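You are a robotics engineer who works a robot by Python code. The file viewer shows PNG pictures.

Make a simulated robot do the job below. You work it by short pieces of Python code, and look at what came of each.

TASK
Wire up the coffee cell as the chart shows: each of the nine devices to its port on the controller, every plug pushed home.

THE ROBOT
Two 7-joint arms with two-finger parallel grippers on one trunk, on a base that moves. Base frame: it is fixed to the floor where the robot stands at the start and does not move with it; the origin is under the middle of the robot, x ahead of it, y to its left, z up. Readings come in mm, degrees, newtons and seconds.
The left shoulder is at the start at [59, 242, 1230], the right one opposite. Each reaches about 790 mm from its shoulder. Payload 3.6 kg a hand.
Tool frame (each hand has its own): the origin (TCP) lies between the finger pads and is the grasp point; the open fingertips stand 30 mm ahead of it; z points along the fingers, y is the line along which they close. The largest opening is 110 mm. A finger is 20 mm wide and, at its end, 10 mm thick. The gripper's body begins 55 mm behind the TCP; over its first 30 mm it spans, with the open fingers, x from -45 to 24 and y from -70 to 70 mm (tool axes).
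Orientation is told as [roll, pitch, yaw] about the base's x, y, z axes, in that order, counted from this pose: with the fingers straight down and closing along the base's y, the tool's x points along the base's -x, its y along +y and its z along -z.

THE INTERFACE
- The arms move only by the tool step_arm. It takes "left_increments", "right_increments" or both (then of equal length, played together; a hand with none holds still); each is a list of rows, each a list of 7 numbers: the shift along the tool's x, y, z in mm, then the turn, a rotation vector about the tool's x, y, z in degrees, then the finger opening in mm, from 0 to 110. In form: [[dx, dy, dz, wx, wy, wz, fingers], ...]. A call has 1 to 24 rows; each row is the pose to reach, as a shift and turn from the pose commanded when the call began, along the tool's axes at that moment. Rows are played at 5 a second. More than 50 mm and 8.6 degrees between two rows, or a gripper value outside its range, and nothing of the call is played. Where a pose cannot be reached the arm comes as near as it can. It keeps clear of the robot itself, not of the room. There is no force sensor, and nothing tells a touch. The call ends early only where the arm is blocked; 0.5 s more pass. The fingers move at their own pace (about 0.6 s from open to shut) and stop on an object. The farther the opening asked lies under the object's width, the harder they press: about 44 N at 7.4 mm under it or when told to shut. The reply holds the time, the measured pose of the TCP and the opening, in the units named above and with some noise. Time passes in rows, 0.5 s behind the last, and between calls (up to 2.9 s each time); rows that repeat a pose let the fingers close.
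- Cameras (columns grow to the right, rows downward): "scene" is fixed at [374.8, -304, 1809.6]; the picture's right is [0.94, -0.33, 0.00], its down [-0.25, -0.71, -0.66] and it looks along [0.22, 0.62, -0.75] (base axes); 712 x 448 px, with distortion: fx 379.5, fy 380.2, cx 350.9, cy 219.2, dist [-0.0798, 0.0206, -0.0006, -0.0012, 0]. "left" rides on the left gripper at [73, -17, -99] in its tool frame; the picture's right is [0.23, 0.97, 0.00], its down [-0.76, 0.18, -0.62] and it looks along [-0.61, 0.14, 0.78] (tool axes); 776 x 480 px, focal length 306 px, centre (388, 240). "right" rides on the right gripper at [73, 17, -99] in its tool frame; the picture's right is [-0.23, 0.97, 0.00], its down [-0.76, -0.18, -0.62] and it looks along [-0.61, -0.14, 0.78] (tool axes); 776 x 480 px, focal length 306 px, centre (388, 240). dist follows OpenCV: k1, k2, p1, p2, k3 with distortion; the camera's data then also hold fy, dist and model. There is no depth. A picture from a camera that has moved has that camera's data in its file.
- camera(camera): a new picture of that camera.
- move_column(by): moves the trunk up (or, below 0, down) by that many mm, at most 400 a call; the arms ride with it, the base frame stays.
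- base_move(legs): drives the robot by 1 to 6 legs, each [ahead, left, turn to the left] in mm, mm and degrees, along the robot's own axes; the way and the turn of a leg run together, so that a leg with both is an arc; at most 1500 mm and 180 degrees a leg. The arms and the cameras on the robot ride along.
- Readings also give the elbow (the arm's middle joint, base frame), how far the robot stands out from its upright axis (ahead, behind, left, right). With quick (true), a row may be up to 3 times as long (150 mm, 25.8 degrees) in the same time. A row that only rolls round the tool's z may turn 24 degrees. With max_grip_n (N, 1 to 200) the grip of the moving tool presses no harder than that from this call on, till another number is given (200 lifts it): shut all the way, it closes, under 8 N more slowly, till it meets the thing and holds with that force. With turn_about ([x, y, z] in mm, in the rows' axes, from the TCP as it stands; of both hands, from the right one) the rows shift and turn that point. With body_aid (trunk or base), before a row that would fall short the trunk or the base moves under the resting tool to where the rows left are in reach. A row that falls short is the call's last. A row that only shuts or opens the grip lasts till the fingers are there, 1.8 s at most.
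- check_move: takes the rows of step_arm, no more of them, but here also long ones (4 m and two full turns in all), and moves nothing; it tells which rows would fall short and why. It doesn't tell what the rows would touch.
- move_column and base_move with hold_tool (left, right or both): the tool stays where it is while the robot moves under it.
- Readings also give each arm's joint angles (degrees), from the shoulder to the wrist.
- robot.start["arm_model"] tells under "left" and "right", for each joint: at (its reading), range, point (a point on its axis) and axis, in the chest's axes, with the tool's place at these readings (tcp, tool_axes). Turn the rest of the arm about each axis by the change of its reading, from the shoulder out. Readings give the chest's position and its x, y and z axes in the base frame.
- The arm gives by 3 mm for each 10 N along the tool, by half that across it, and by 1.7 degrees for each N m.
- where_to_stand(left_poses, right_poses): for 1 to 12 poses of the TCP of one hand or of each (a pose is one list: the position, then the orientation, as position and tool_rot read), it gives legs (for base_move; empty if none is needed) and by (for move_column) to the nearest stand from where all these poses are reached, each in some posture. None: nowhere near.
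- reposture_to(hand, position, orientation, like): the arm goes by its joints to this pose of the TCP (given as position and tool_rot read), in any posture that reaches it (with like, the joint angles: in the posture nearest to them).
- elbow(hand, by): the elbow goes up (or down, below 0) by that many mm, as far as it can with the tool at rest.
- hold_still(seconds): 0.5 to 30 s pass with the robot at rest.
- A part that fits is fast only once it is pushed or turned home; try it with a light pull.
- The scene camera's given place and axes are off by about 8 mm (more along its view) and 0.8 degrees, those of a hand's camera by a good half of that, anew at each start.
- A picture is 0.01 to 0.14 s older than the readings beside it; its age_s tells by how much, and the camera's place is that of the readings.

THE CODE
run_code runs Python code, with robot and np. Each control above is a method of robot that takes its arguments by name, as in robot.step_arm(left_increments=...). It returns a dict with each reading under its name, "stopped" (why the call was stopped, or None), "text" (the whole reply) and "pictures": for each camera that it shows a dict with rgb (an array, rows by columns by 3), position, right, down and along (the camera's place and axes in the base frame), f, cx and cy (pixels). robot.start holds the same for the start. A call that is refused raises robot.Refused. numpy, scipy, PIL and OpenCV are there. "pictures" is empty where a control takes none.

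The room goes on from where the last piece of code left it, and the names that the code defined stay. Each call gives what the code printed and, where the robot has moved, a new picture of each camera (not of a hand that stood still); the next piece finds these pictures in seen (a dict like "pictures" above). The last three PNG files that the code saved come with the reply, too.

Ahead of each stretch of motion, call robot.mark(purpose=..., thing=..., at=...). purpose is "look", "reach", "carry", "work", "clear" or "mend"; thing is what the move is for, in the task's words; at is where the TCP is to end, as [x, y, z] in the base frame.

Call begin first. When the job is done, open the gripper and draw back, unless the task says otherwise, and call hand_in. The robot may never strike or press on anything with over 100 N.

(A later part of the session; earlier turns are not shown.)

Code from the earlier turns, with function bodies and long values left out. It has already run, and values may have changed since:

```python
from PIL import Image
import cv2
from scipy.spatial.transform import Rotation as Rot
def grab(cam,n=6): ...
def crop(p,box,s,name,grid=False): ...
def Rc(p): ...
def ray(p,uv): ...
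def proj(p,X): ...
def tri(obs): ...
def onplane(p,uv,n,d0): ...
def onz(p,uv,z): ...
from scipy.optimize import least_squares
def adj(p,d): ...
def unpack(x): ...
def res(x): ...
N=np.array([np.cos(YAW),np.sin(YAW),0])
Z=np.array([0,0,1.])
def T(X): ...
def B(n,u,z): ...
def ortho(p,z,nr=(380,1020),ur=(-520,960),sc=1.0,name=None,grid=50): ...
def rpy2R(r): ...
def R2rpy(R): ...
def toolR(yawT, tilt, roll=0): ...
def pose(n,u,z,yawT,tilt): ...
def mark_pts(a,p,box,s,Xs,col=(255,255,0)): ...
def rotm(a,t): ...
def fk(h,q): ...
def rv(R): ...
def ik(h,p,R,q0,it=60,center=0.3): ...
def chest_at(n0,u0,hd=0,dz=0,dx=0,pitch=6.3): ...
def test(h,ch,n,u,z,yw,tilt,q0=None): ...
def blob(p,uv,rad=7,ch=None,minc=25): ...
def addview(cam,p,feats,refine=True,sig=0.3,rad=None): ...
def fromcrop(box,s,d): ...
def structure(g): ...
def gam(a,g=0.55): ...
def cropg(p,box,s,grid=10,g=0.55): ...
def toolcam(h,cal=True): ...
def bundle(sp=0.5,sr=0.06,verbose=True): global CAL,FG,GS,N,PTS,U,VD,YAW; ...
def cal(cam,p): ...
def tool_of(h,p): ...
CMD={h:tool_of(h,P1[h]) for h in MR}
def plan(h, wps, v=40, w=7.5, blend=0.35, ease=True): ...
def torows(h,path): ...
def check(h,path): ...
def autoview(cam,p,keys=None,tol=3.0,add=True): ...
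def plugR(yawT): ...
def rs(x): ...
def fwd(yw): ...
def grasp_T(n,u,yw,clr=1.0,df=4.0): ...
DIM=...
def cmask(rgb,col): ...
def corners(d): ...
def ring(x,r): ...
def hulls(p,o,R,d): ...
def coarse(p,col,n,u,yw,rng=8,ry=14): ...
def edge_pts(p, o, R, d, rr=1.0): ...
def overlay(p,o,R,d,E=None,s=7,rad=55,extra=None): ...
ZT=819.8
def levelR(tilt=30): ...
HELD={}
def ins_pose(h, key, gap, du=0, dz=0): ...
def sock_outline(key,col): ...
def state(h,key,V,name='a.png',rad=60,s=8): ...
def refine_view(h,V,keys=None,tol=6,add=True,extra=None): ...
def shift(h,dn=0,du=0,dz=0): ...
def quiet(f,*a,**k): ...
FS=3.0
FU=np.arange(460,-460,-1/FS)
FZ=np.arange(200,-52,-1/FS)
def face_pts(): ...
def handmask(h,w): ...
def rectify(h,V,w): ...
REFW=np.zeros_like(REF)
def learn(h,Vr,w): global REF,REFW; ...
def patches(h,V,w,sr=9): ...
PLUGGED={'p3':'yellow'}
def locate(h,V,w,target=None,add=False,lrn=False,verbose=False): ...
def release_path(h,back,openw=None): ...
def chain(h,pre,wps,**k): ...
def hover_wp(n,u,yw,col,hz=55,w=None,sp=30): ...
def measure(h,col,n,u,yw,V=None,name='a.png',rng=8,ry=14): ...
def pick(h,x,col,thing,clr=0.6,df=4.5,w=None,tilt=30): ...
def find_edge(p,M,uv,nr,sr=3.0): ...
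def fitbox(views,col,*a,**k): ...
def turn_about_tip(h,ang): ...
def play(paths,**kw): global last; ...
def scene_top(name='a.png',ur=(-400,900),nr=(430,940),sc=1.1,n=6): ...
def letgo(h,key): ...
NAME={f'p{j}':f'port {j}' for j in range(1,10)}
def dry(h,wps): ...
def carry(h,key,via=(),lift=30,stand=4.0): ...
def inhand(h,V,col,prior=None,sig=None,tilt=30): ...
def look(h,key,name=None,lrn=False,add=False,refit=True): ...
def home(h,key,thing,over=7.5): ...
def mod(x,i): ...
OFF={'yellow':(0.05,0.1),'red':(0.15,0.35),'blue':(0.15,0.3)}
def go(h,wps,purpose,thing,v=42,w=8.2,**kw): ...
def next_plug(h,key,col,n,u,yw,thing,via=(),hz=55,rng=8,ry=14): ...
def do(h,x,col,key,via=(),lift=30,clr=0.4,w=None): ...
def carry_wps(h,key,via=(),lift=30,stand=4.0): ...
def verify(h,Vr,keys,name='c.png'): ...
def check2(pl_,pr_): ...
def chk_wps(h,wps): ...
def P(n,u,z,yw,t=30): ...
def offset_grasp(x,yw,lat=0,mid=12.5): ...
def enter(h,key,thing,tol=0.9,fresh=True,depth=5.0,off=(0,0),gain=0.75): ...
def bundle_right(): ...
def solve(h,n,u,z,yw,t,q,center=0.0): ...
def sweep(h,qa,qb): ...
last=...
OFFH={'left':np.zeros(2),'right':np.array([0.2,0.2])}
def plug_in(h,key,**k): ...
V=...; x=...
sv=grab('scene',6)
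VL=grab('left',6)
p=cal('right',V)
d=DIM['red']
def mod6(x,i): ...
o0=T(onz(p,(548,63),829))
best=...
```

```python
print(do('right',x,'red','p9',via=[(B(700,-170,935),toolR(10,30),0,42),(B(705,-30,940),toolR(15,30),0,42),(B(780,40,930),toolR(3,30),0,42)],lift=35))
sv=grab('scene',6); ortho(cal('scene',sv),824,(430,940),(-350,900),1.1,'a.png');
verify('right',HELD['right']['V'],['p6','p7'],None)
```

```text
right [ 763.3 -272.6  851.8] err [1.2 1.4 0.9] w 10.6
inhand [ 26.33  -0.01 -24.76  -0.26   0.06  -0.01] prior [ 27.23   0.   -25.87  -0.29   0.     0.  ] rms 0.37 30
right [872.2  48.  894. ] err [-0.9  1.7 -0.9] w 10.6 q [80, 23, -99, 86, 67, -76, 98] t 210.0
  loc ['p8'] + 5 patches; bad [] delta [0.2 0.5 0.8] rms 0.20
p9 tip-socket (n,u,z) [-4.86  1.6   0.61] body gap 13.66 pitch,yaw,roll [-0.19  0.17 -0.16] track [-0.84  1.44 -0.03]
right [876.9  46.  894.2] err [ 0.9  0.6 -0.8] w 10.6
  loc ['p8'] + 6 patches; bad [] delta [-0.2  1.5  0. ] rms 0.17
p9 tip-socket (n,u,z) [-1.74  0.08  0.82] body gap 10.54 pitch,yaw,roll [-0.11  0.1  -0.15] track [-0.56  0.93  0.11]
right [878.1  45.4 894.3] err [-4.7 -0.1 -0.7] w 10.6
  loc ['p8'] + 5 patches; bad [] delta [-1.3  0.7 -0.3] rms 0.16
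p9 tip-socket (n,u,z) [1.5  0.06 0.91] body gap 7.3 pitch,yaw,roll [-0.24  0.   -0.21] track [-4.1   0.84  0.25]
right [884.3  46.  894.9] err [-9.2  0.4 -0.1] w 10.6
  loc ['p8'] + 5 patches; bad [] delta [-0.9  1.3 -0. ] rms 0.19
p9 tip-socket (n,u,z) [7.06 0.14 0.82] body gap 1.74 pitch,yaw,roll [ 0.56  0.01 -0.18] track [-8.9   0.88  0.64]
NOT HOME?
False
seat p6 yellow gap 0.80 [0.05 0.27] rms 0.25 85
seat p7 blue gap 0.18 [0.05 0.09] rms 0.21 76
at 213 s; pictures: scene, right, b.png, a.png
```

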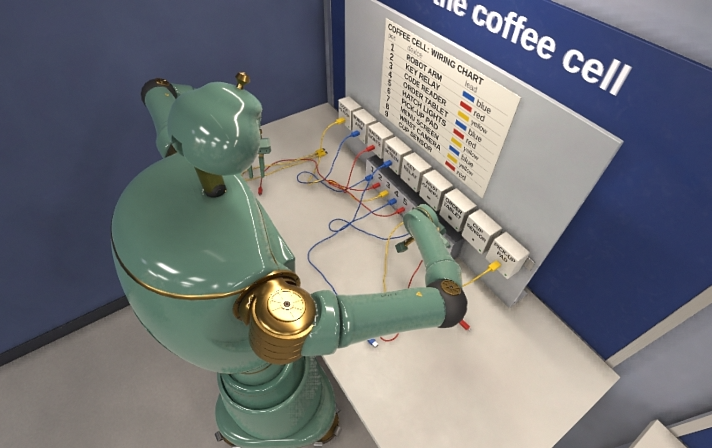

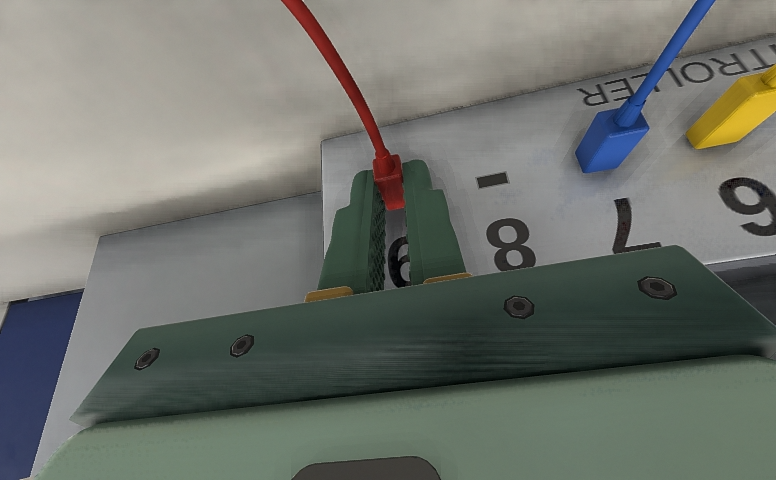

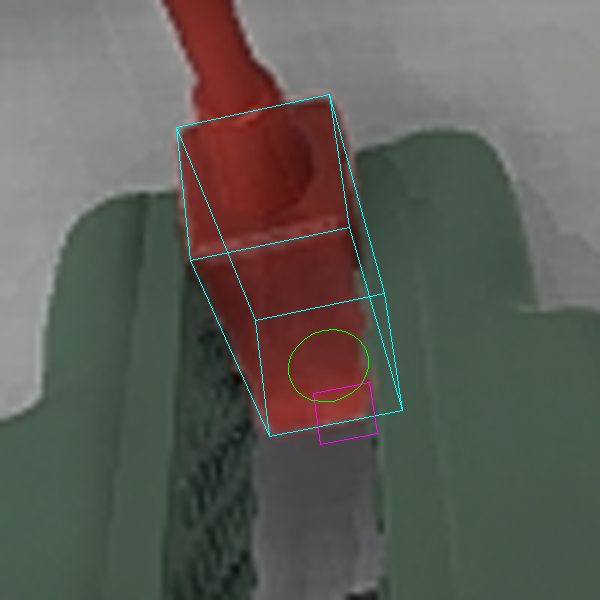

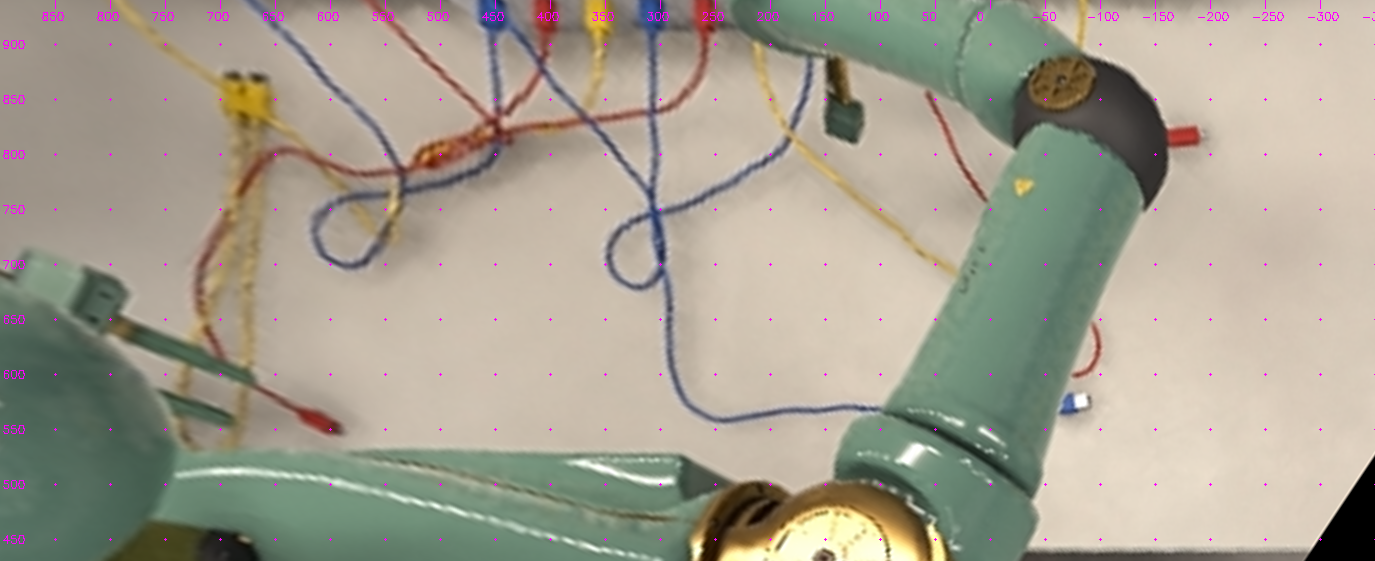

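```python
def pull(h,key):
    H=HELD[h]; l=DIM[H['col']]['l']; e1=H['e'].copy(); lag=-H['track'][0]
    go(h,[(shift(h,-lag-1.6),CMD[h][1],0,5)],'work','light pull: plug in '+NAME[key])
    e2,_=quiet(look,h,key,'b.png',lrn=True); ok=e1[0]-e2[0]<0.45
    print('HOME' if ok else 'CAME BACK','gap %.2f -> %.2f'%(l-e1[0],l-e2[0]),'lag %.1f pull %.1f'%(lag,H['track'][0]))
    if ok: PLUGGED[key]=H['col']
    return ok
def home(h,key,thing,over=7.5):
    H=HELD[h]; l=DIM[H['col']]['l']; R=CMD[h][1]; e=H['e']
    go(h,[(shift(h,l-e[0]+over+H['track'][0]),R,0,3.5)],'work',thing)
    e1,_=look(h,key); lag=-H['track'][0]; gap=l-e1[0]
    if gap>2.1 or gap-2.1*e1[2]>0.7 or lag<6: print('NOT HOME?'); quiet(look,h,key,'b.png'); return False
    return pull(h,key)
pull('right','p9')
```

```text
right [883.8  45.9 894.5] err [ 0.9  0.3 -0.5] w 10.6
HOME gap 1.74 -> 1.64 lag 8.9 pull 1.3
at 215 s; pictures: scene, b.png
```

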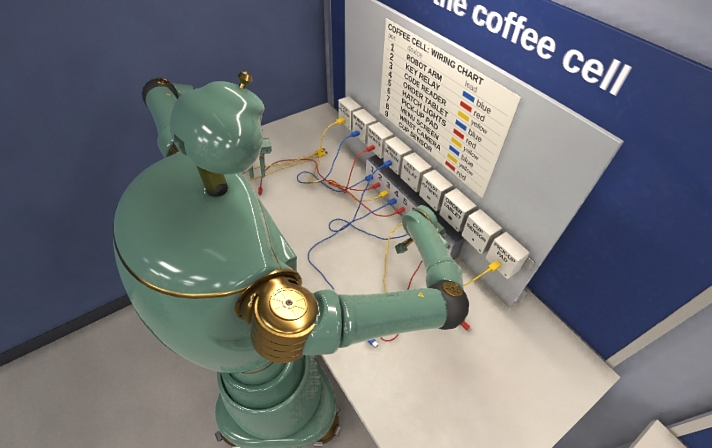

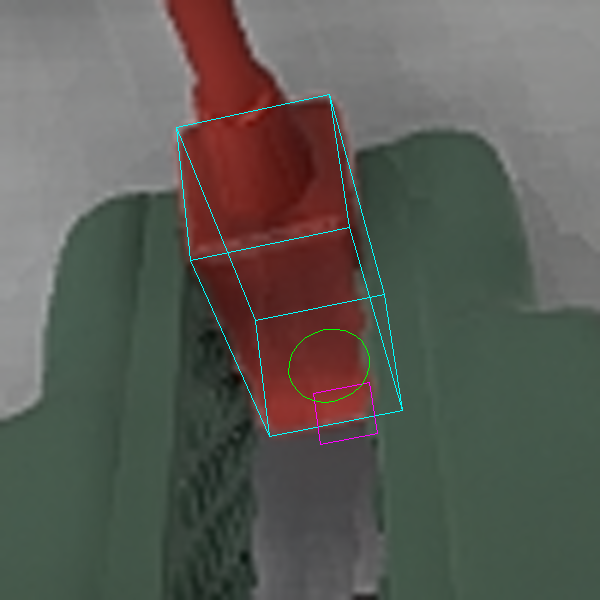

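```python
q0=np.array(last['right_joint angles']); c=T(CMD['right'][0])
for yw,t in ((-70,5),(-90,5),(-100,5),(-90,20),(-100,20),(-90,30)):
    q,e,m,P_=solve('right',812,-172,860,yw,t,q0,0.3)
    print(yw,t,q.round(),round(e,1),round(m),chk_wps('right',[P(*(c+[-20,0,42]),0),P(770,-50,1010,-45,15),P(812,-190,960,yw,t),P(812,-172,860,yw,t)]))
crop(grab('scene',6),(360,230,540,420),5,'a.png',10);
```

```text
-70 5 [ 67.  46. -79.  83.  95. -94. 136.] 0.0 36 every row is in reach
-90 5 [ 71.  46. -85.  81.  98. -93. 155.] 0.0 17 every row is in reach
-100 5 [ 75.  45. -90.  80. 101. -91. 164.] 0.0 8 every row is in reach
-90 20 [  73.   40.  -90.   81.   93. -105.  169.] 0.0 3 every row is in reach
-100 20 [  82.   38. -105.   77.  101.  -98.  172.] 3.8 0 every row is in reach
-90 30 [  76.   35.  -97.   79.   93. -112.  172.] 4.8 0 every row is in reach
at 215 s; pictures: scene, a.png
```

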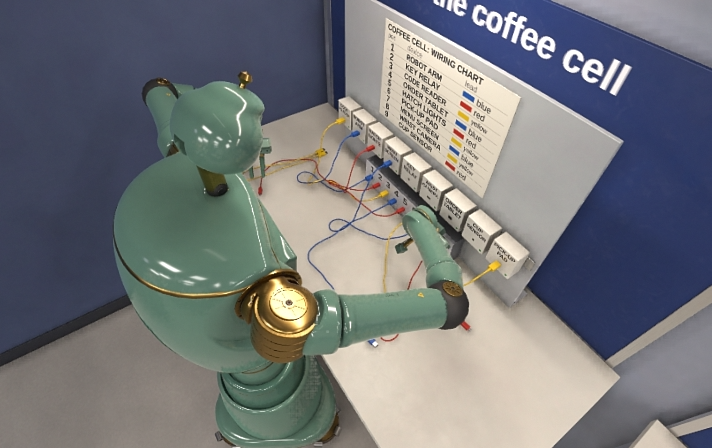

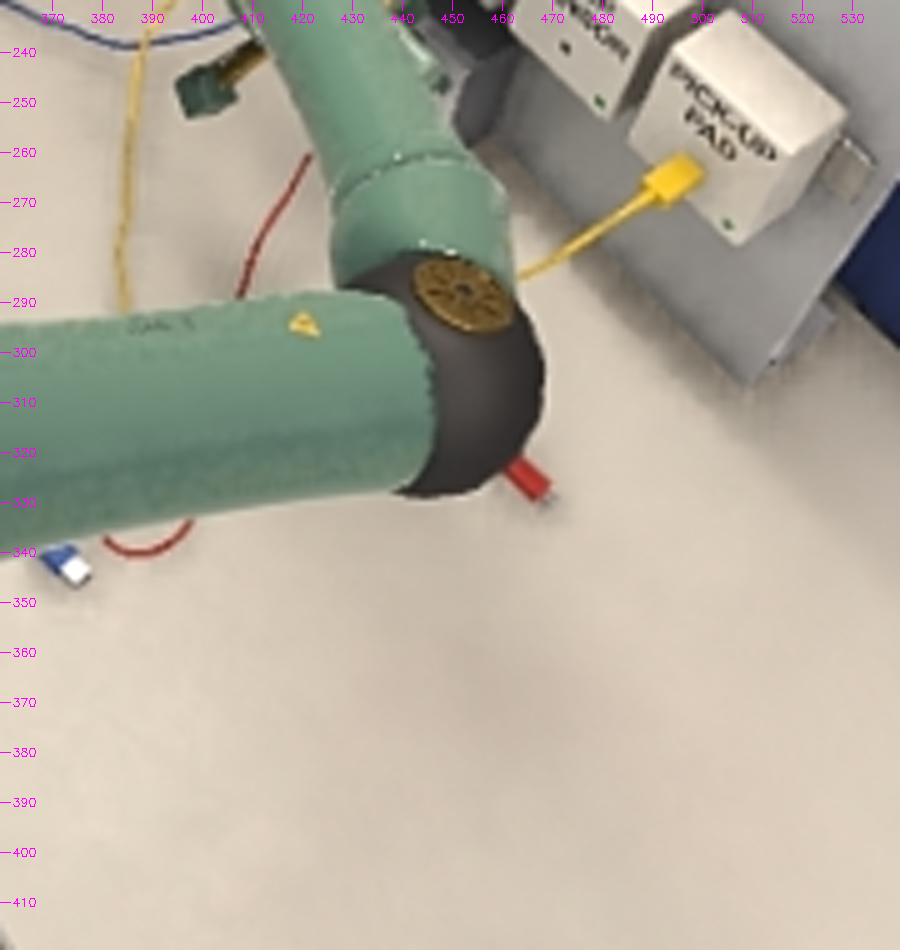

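```python
wp=[(CMD['right'][0]+B(-20,0,42),CMD['right'][1],24,24),(B(775,-65,1020),toolR(-62,8),30,42)]
dry('right',wp); wp[0]=letgo('right','p9')[:3]+(24,); go('right',wp,'reach','red lead plug for the cup sensor')
VI=grab('right',5); sv=grab('scene',6); crop(VI,(180,0,660,300),2.6,'a.png',20); crop(sv,(360,230,540,400),6,'b.png',10);
```

```text
right [ 774.   -61.1 1019.3] err [-1.   3.9 -0.7] w 29.7 q [101, 42, -101, 106, 118, -105, 159] t 218.4
at 218 s; pictures: scene, right, a.png, b.png
```

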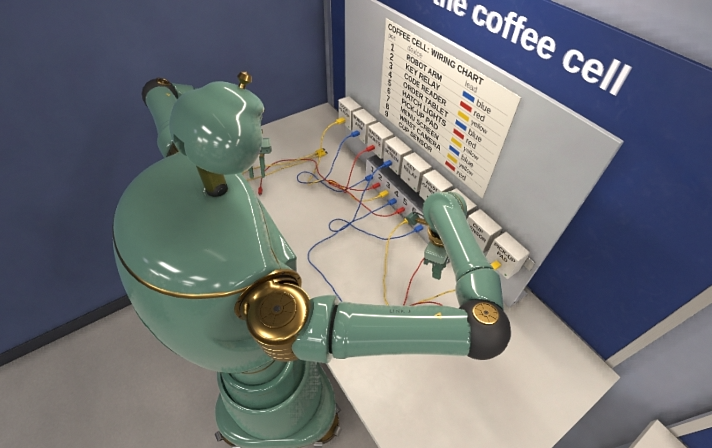

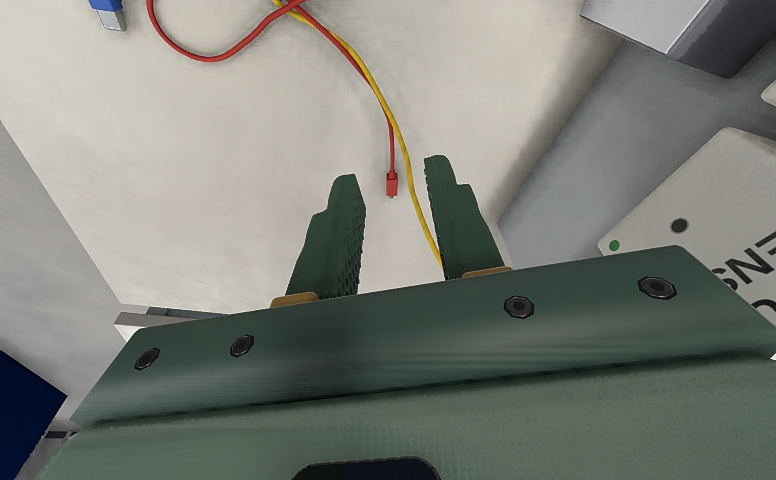

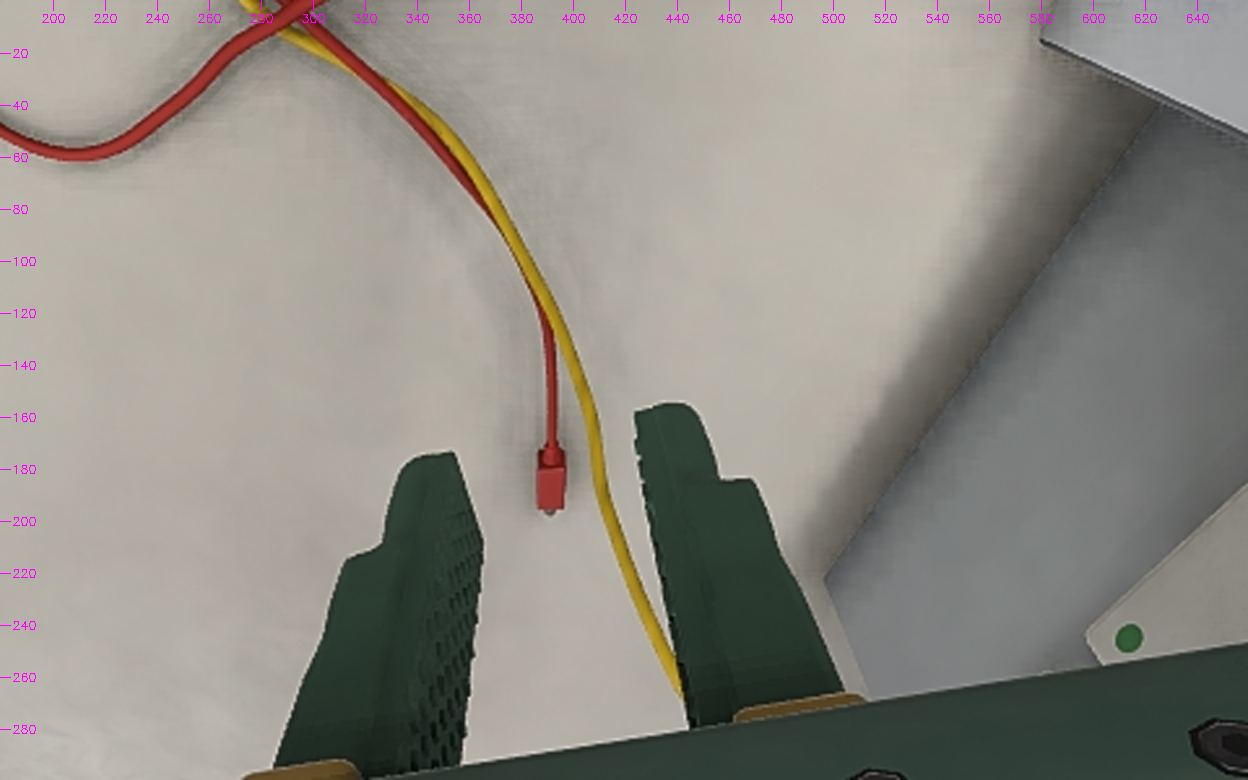

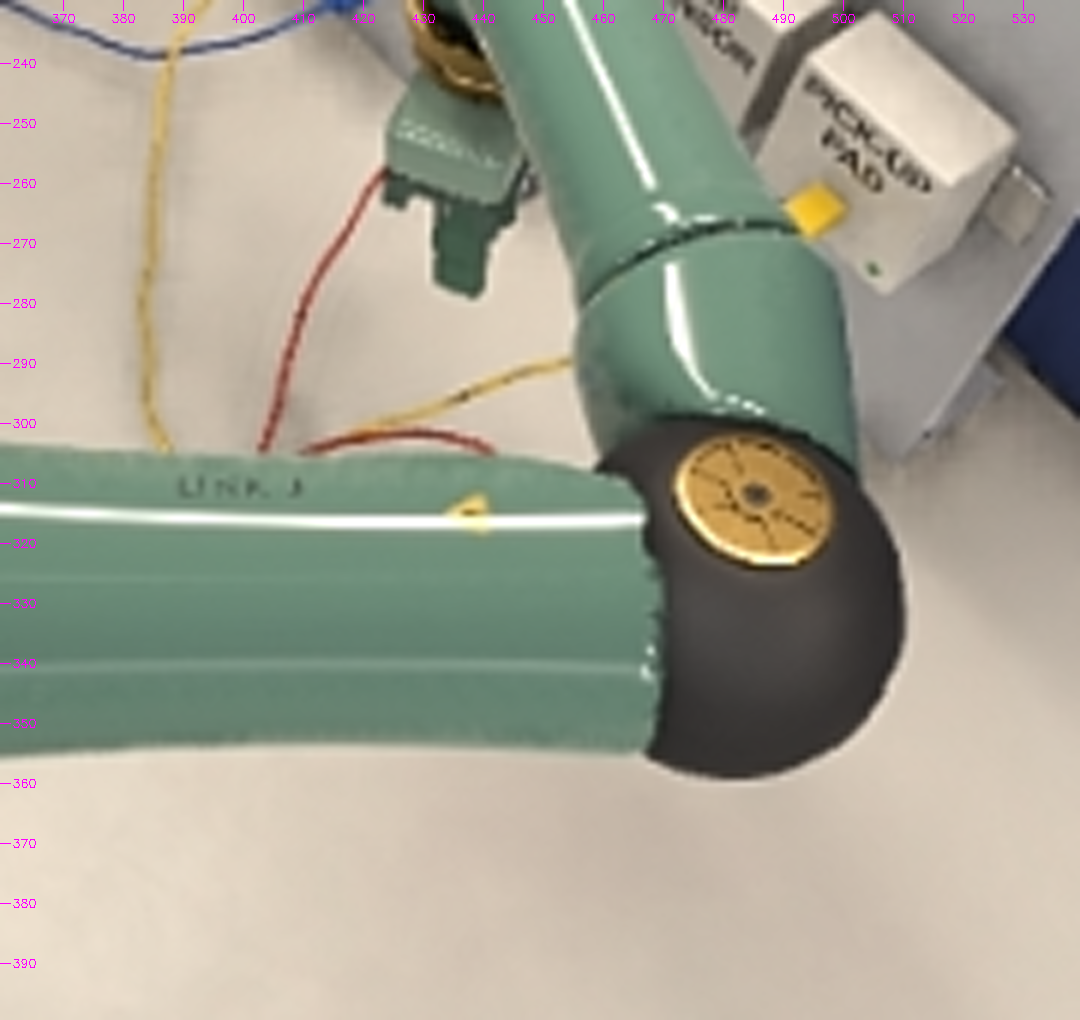

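```python
from scipy.interpolate import interp1d
def dense(pts,n=200):
    pts=np.array(pts,float); s_=np.r_[0,np.cumsum(np.linalg.norm(np.diff(pts,axis=0),axis=1))]; return interp1d(s_,pts,axis=0)(np.linspace(0,s_[-1],n))
def curve3d(pa,ca,pb,cb):
    out=[]; cb=dense(cb,150)
    for uv in ca:
        res=[tri([(pa,uv),(pb,w)]) for w in cb]; i=int(np.argmin([np.abs(r_[1]).sum() for r_ in res])); out.append(np.r_[T(res[i][0]),np.abs(res[i][1]).sum()])
    return np.array(out)
pr=cal('right',VI); ps=cal('scene',sv)
Jc=curve3d(pr,[(335,37),(358,58),(378,95),(395,130),(408,165),(412,195),(425,230),(442,265)],ps,[(405,307),(418,301.5),(425,299),(436,295.5),(445,292),(454,290),(463,285.5),(475,278),(489,268)]); print(Jc.round())
print(T(tri([(pr,(391.3,195.5)),(ps,(467.5,328.3))])[0]),tri([(pr,(391.3,195.5)),(ps,(467.5,328.3))])[1])
print(curve3d(pr,[(320,27),(345,52),(365,78),(389,125),(391.5,150),(391.5,170)],ps,[(409,305),(418,302.3),(427,301.5),(435,302.5),(442,305),(452,313),(460,321)]).round())
x,_=measure('right','red',818,-188,-80,V=VI,name='a.png')
```

```text
[[ 735.  -52.  839.    0.]
 [ 753.  -59.  847.    1.]
 [ 772.  -73.  869.    0.]
 [ 788.  -86.  891.    0.]
 [ 801. -100.  912.    0.]
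 [ 806. -111.  932.    0.]
 [ 816. -121.  955.    1.]
 [ 829. -129.  978.    1.]]
[ 814.86 -190.61  829.98] [array([-1.3, -1. ]), array([ 0.6, -0.3])]
[[ 723.  -49.  837.    1.]
 [ 743.  -58.  844.    0.]
 [ 762.  -70.  849.    0.]
 [ 789. -102.  852.    0.]
 [ 799. -128.  845.    0.]
 [ 806. -155.  837.    0.]]
plug red [ 816.5 -191.2  -77. ] rms 0.30 21
at 218 s; pictures: a.png
```

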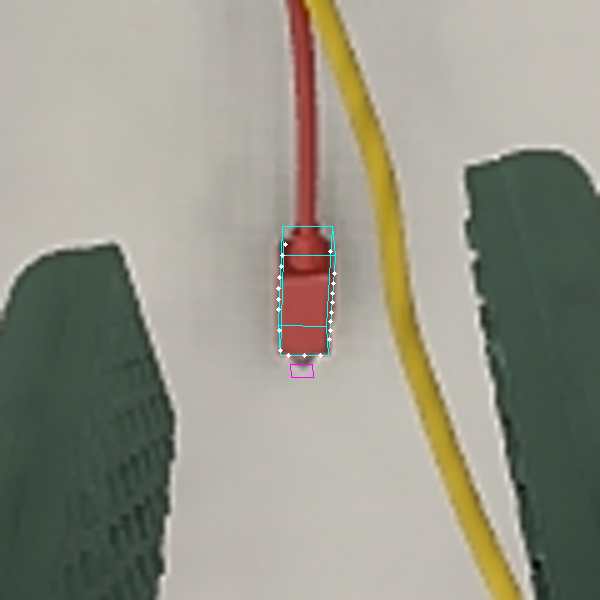

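```python
wp=[(B(755,-165,955),toolR(-68,7),29,40),(B(811,-172,893),toolR(-70,6),28,30)]
dry('right',wp+[(B(811,-172,851),toolR(-72,6),28)]); go('right',wp,'reach','red lead plug for the cup sensor')
VI2=grab('right',5); p=cal('right',VI2); d=DIM['red']
def mod5(x,i):
    R=plugR(x[2])@Rot.from_euler('yx',x[3:5],degrees=True).as_matrix(); low=min((corners(d)@R.T)[:,2].min(),R[2,0]*d['l']-2.2)
    return B(x[0],x[1],ZT+0.3-low),R,d
xx,E,rms=fitbox([p,pr],'red',mod5,np.r_[*coarse(p,'red',816,-190,-77),12,0],np.array([4,4,8,10,15.]),its=6); print(xx,rms,T(mod5(xx,0)[0]))
Image.fromarray(np.hstack([overlay(p,*mod5(xx,0),E[0],s=6,rad=50),overlay(pr,*mod5(xx,0),E[1],s=12,rad=25)])).save('a.png')
```

```text
right [ 810.2 -174.1  891.1] err [-0.8 -2.1 -1.9] w 28.9 q [84, 48, -99, 87, 102, -87, 137] t 220.4
[ 823.5  -197.07  -79.53    5.95   -2.87] 0.15383634514359462 [ 823.5  -197.07  825.84]
at 220 s; pictures: scene, right, a.png
```

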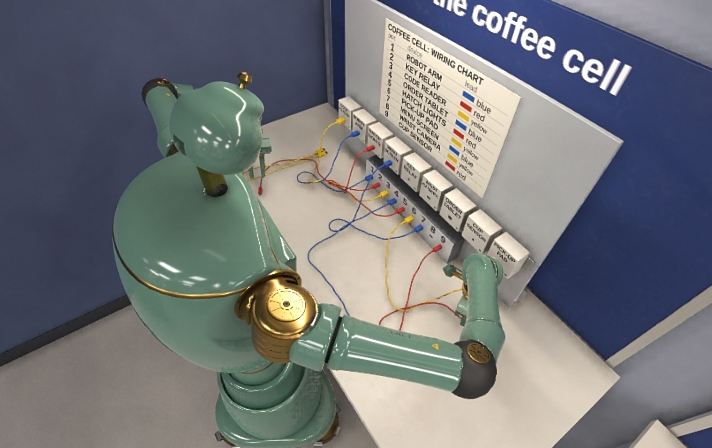

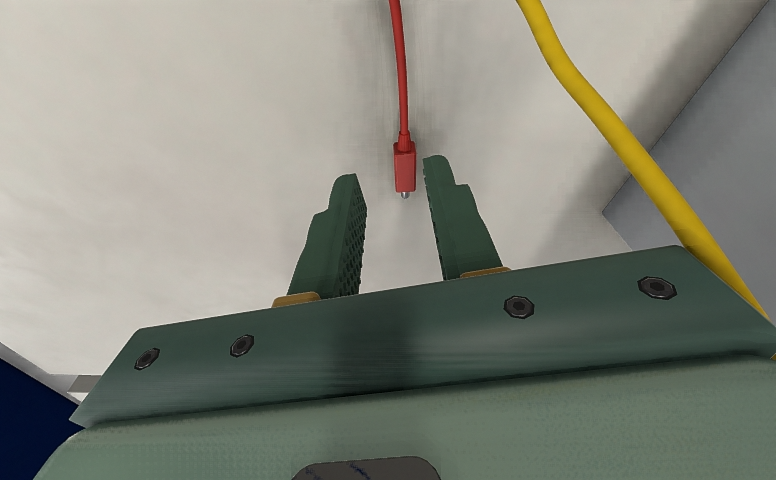

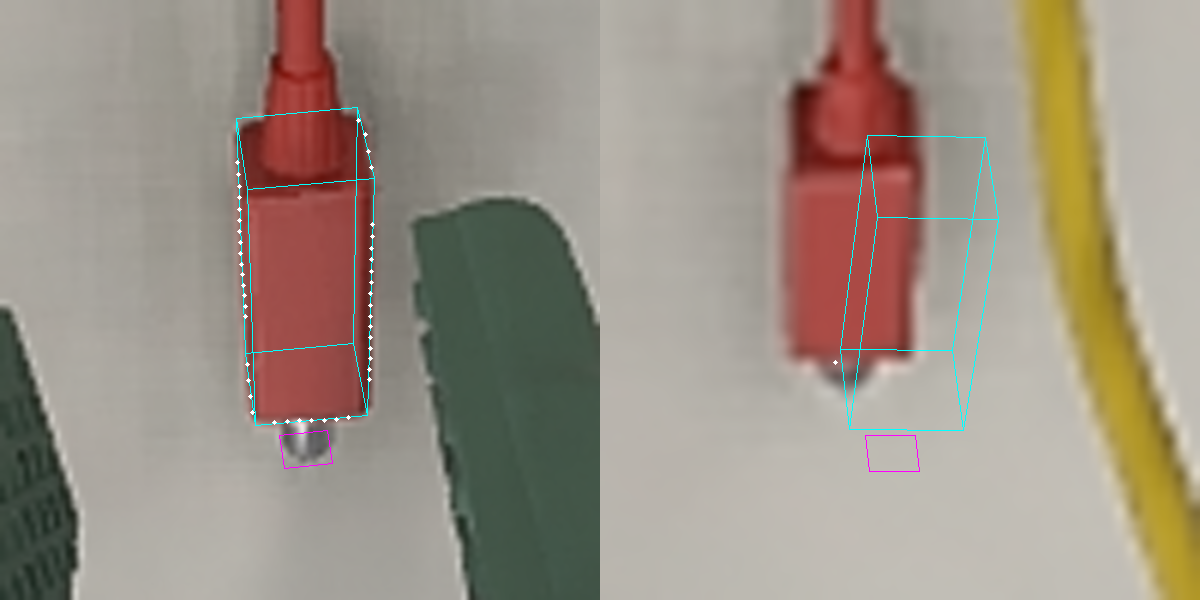

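```python
crop(gam(VI2['rgb'],0.7),(380,120,430,210),12,'a.png',5); sv=grab('scene',6); crop(sv,(420,280,500,350),12,'b.png',5)
xx6,E,rms=fitbox([p,pr],'red',mod6,np.r_[817,-189,832,-78,15,0],np.array([6,6,6,10,15,15.]),its=6); print(xx6,rms,[len(e) for e in E])
print(tri([(pr,(391.3,195.5)),(p,(405.5,191.5))]),T(tri([(pr,(391.3,195.5)),(p,(405.5,191.5))])[0]))
```

```text
[ 815.42 -187.72  828.24  -76.03   14.67    0.52] 0.280344182756135 [0, 20]
(array([889.82, -81.53, 706.46]), [array([-0.1,  0.1]), array([ 0.1, -0.1])]) [ 846.98 -284.7   706.46]
at 220 s; pictures: a.png, b.png
```

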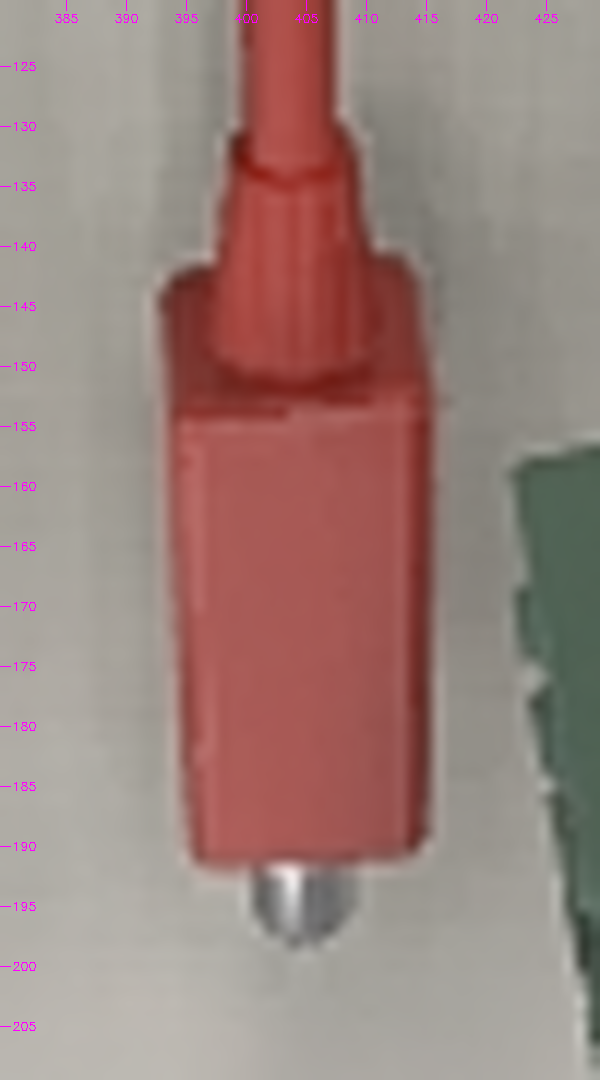

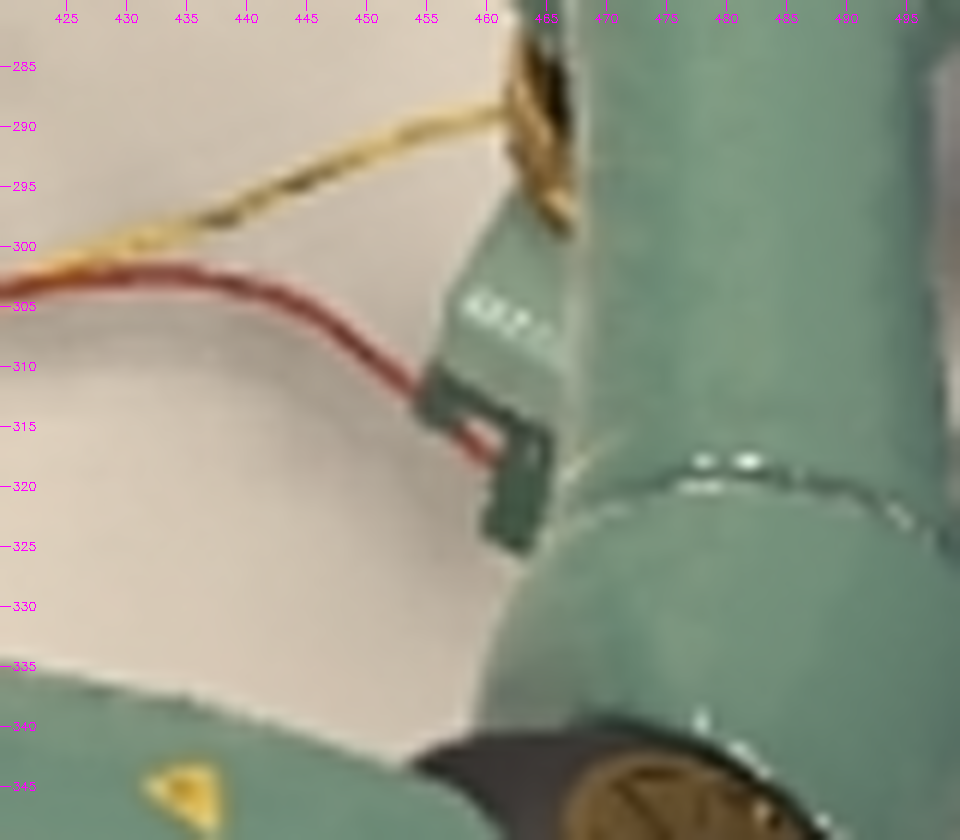

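```python
VI3=grab('right',4); print(np.abs(VI3['rgb']/VI3['rgb'].mean()-VI2['rgb']/VI2['rgb'].mean())[130:200,385:425].mean(),T(tool_of('right',VI3)[0]))
p=cal('right',VI3)
cs={(-1,-1,1):(393.6,154.2),(-1,1,1):(415.3,152.2),(-1,-1,-1):(392.9,142.3),(-1,1,-1):(413.9,140.3),(0,-1,1):(395.3,191.9),(0,1,1):(415,190.6)}
def rs(x,free):
    R=plugR(x[2])@Rot.from_euler('yx',x[3:5],degrees=True).as_matrix(); low=min((corners(d)@R.T)[:,2].min(),R[2,0]*d['l']-2.2); o=B(x[0],x[1],ZT+0.3-low+x[5])
    return np.r_[np.concatenate([proj(p,o+R@[a*27,b*5.65,c*5.65])-uv for (a,b,c),uv in cs.items()])/0.4,x[5]/free]
for free in (0.5,20):
    s=least_squares(rs,[823,-197,-79,12,0,0],args=(free,)); print(s.x,np.sqrt(np.mean(s.fun**2)),np.sqrt(np.diag(np.linalg.inv(s.jac.T@s.jac))))
```

```text
0.003470185 [ 810.8  -170.68  890.56]
[ 823.8  -197.43  -79.09    7.42   -0.     -0.44] 0.9980772063837956 [0.22 0.36 0.41 0.78 0.98 0.46]
[ 824.23 -198.98  -79.11    6.64    0.08   -2.88] 0.7828302076052503 [0.29 0.79 0.42 0.87 1.   1.2 ]
at 220 s; pictures: none, as the robot has not moved
```

```python
x=np.array([823.8,-198.3,-79.1]); pit=7.4; tau=15
xg=offset_grasp(x,-71,0,mid=14); Rp=plugR(xg[2])@Rot.from_euler('y',pit,degrees=True).as_matrix(); Rg=Rp@levelR(tau).T
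o=B(xg[0],xg[1],ZT+5.8); ax=30*np.sin(np.radians(tau))+9.5*np.cos(np.radians(tau))+4.3
ht=(ZT+31.0+1.2-(o-Rp[:,0]*ax)[2])/Rp[2,2]; g=o-Rp[:,0]*ax+Rp[:,2]*ht; print(T(g),ht,R2rpy(Rg))
path=plan('right',[(g+Z*14,Rg,28,20),(g,Rg,28,9)]); path+=[(path[-1][0],Rg,0)]
robot.mark(purpose='reach',thing='red lead plug for the cup sensor',at=g.round().tolist()); r=play({'right':path})
V=grab('right',4); HELD['right']=inhand('right',V,'red',prior=[ax,0,-ht,0,0,0],sig=[3,.2,1,3,.2,.2],tilt=tau); HELD['right']['w']=r['right_width']; Image.fromarray(HELD['right']['img']).save('a.png')
```

```text
[ 819.85 -180.78  852.  ] 23.863021129219817 [  0.    -7.6  -57.66]
right [ 820.6 -180.4  851.5] err [ 0.8  0.4 -0.5] w 11.1
inhand [ 22.14  -0.   -22.19  -5.03  -0.01   0.01] prior [ 21.24   0.   -23.86   0.     0.     0.  ] rms 0.3 31
at 222 s; pictures: scene, right, a.png
```

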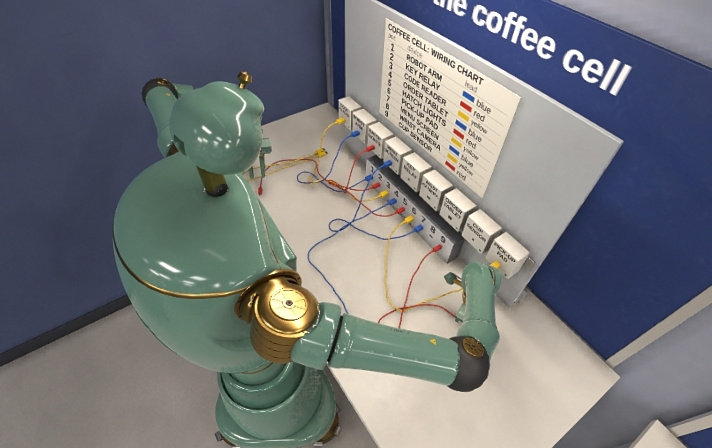

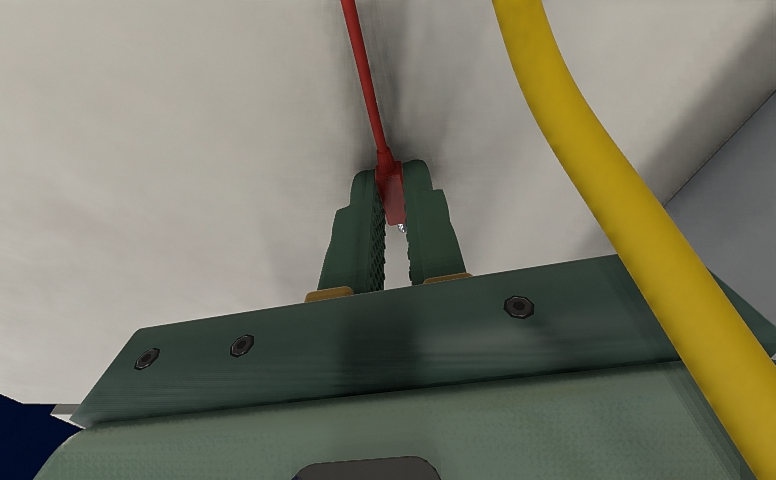

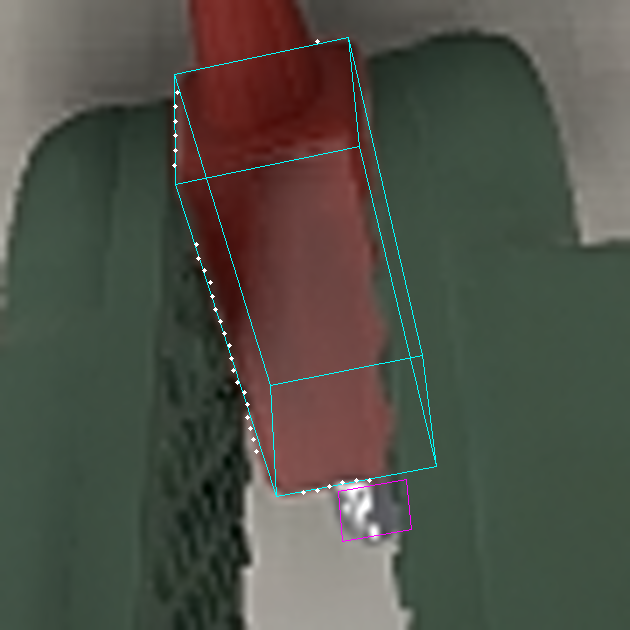

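```python
H=HELD['right']; h='right'; key='d8'
p_,R_=ins_pose(h,key,8.8+7,0.2,0.5); print(T(p_),R2rpy(R_))
wp=[(CMD[h][0]+B(-18,-3,18),CMD[h][1],0,20),(B(760,-185,895),toolR(-62,8),0,35),(B(735,-120,980),toolR(-32,9),0,42),(p_-N*75+Z*5,R_,0,42),(p_-N*20,R_,0,28),(p_,R_,0,9)]
dry(h,wp); go(h,wp,'carry','red lead plug to the cup sensor')
V=grab(h,5); t=inhand(h,V,'red',prior=H['x'],sig=[2,.2,1,3,.2,.2],tilt=tau); Image.fromarray(t['img']).save('a.png')
H.update({k:t[k] for k in ('x','o','R')}); H.pop('x0',None); look(h,key,'b.png',lrn=True)
```

```text
[ 876.16  -45.59 1028.95] [-0.   -9.97 13.36]
right [ 876.9  -43.8 1026.8] err [ 0.7  1.8 -2.2] w 11.1 q [94, 33, -89, 82, 111, -100, 80] t 226.1
inhand [ 22.24  -0.   -22.06  -6.25  -0.     0.  ] prior [ 22.14   0.   -22.19  -5.03   0.     0.  ] rms 0.18 33
  loc ['p8', 'd7', 'l6', 'l7', 'l9'] + 5 patches; bad [] delta [0.3 0.2 0.6] rms 0.20
d8 tip-socket (n,u,z) [-6.15  2.27 -0.71] body gap 14.95 pitch,yaw,roll [-1.25  0.05  0.18] track [ 0.8   1.97 -1.47]
at 226 s; pictures: scene, right, a.png, b.png
```

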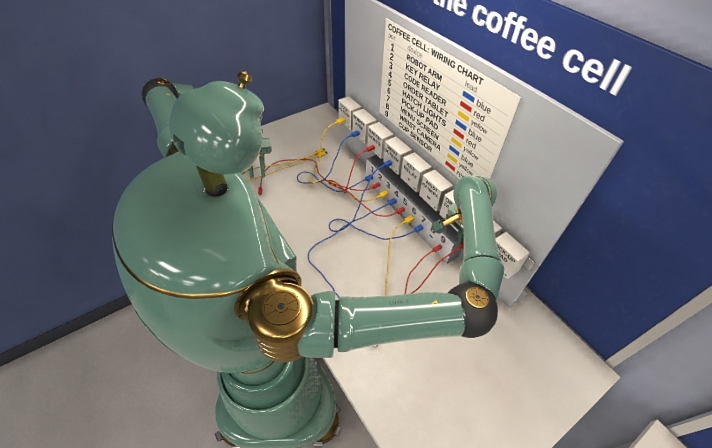

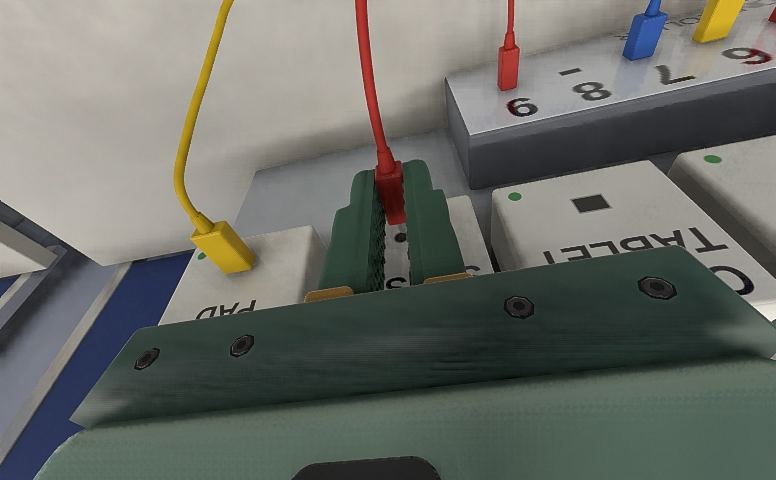

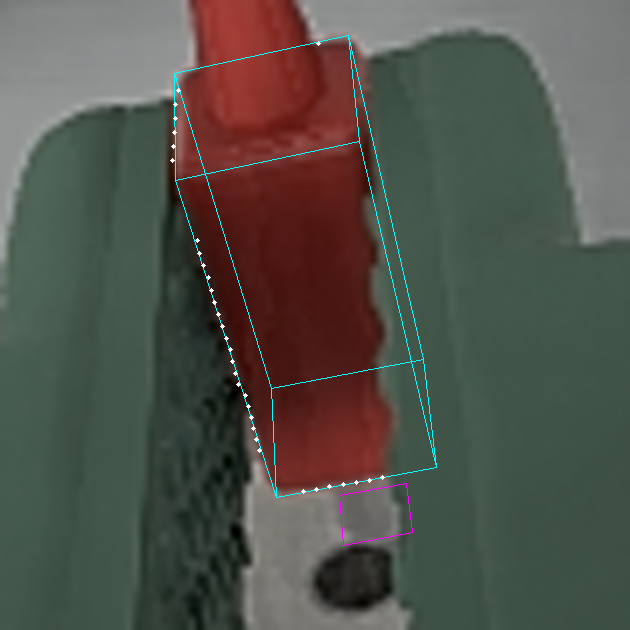

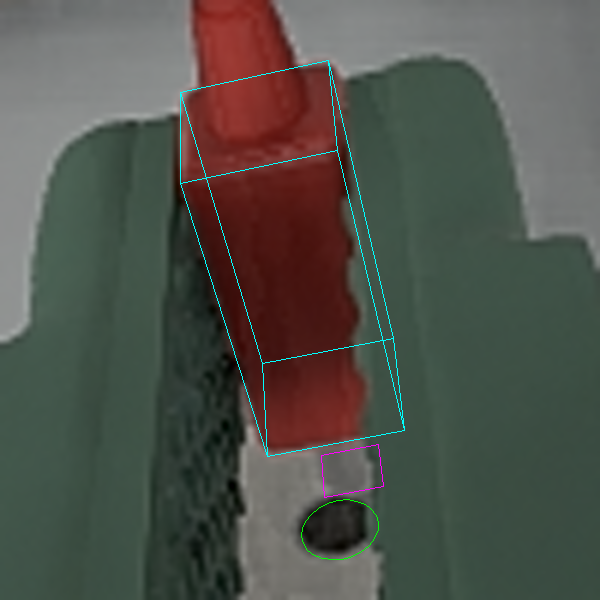

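```python
th='red lead plug into the cup sensor'
ok=enter('right','d8',th,fresh=False,off=(0.25,1.1)); print(ok)
if ok: print(home('right','d8',th,over=7.0))
verify('right',HELD['right']['V'],['d9','p9'],'a.png')
```

```text
right [ 880.2  -47.8 1029. ] err [-0.1 -0.7 -1.3] w 11.1
  loc ['p8', 'd7', 'l6', 'l7', 'l9'] + 7 patches; bad [] delta [-0.7  0.3  1.3] rms 0.20
d8 tip-socket (n,u,z) [-2.92 -0.83  1.03] body gap 11.71 pitch,yaw,roll [-1.26 -0.01  0.15] track [-0.11  0.42 -1.1 ]
right [ 880.8  -46.1 1028.4] err [-0.4  0.2 -2. ] w 11.1
  loc ['p8', 'd7', 'l6', 'l7', 'l9'] + 7 patches; bad [] delta [0.2 0.7 0.3] rms 0.18
d8 tip-socket (n,u,z) [-1.79  0.06  0.1 ] body gap 10.58 pitch,yaw,roll [-1.2  -0.06  0.1 ] track [ 0.16  0.55 -1.99]
right [ 880.9  -46.2 1028.5] err [-0.3 -0.  -2.6] w 11.1
  loc ['p8', 'd7', 'l6', 'l7', 'l9'] + 7 patches; bad [] delta [0.1 0.7 0.3] rms 0.18
d8 tip-socket (n,u,z) [-1.77  0.05  0.12] body gap 10.57 pitch,yaw,roll [-1.09 -0.07  0.1 ] track [ 0.21  0.4  -2.71]
not lined up
False
seat d9 yellow gap 0.35 [ 0.1  -1.21] rms 0.40 62
seat p9 red gap 0.51 [ 0.01 -0.  ] rms 0.15 41
at 228 s; pictures: scene, right, a.png
```

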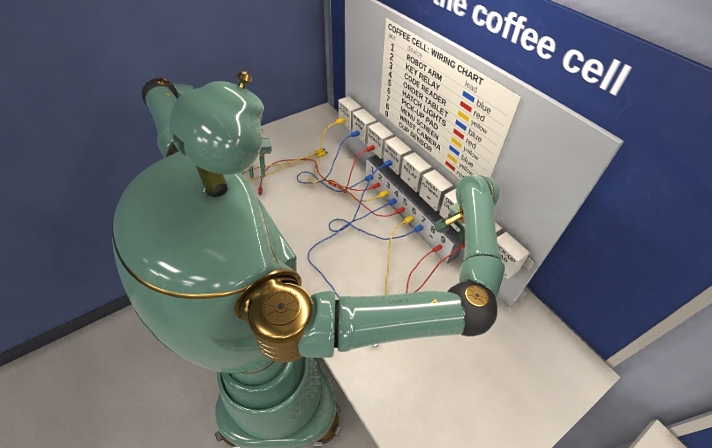

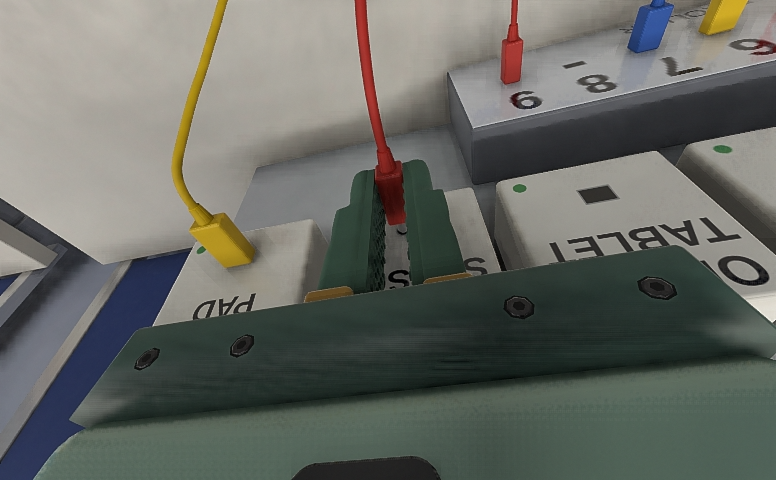

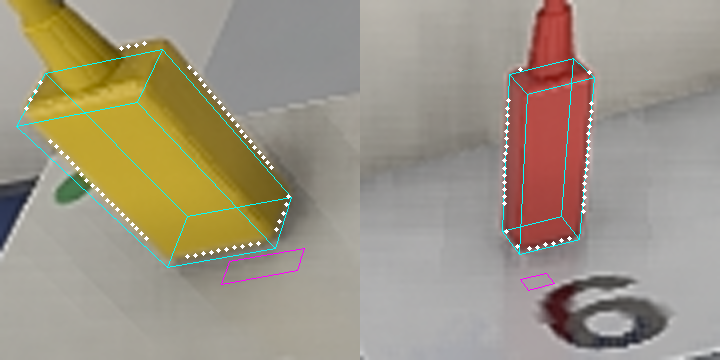

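```python
PLUGGED['l9']=None
y0=int((FZ[0]-100)*FS); x0_=int((FU[0]+230)*FS); REFW[:y0,x0_+int(92*FS):]=0
look('right','d8','b.png'); verify('right',HELD['right']['V'],['d9','p9'],'a.png')
Vr=HELD['right']['V']; pc=cal('right',Vr); a=crop(gam(Vr['rgb'],0.8),(375,205,430,250),16,None,5)
for X in sock_outline('d8','red'):
    u_,v_=proj(pc,X); cv2.circle(a,(int((u_-375+.5)*16),int((v_-205+.5)*16)),2,(0,255,0),-1)
Image.fromarray(a).save('c.png')
```

```text
loc ['p8', 'd7', 'l6', 'l7'] + 7 patches; bad [] delta [0.1 0.7 0.4] rms 0.19
d8 tip-socket (n,u,z) [-1.65  0.09  0.09] body gap 10.45 pitch,yaw,roll [-1.09 -0.03  0.09] track [ 0.33  0.42 -2.74]
seat d9 yellow gap 0.14 [ 0.11 -1.24] rms 0.39 62
seat p9 red gap 0.44 [ 0. -0.] rms 0.16 41
at 228 s; pictures: b.png, a.png, c.png
```

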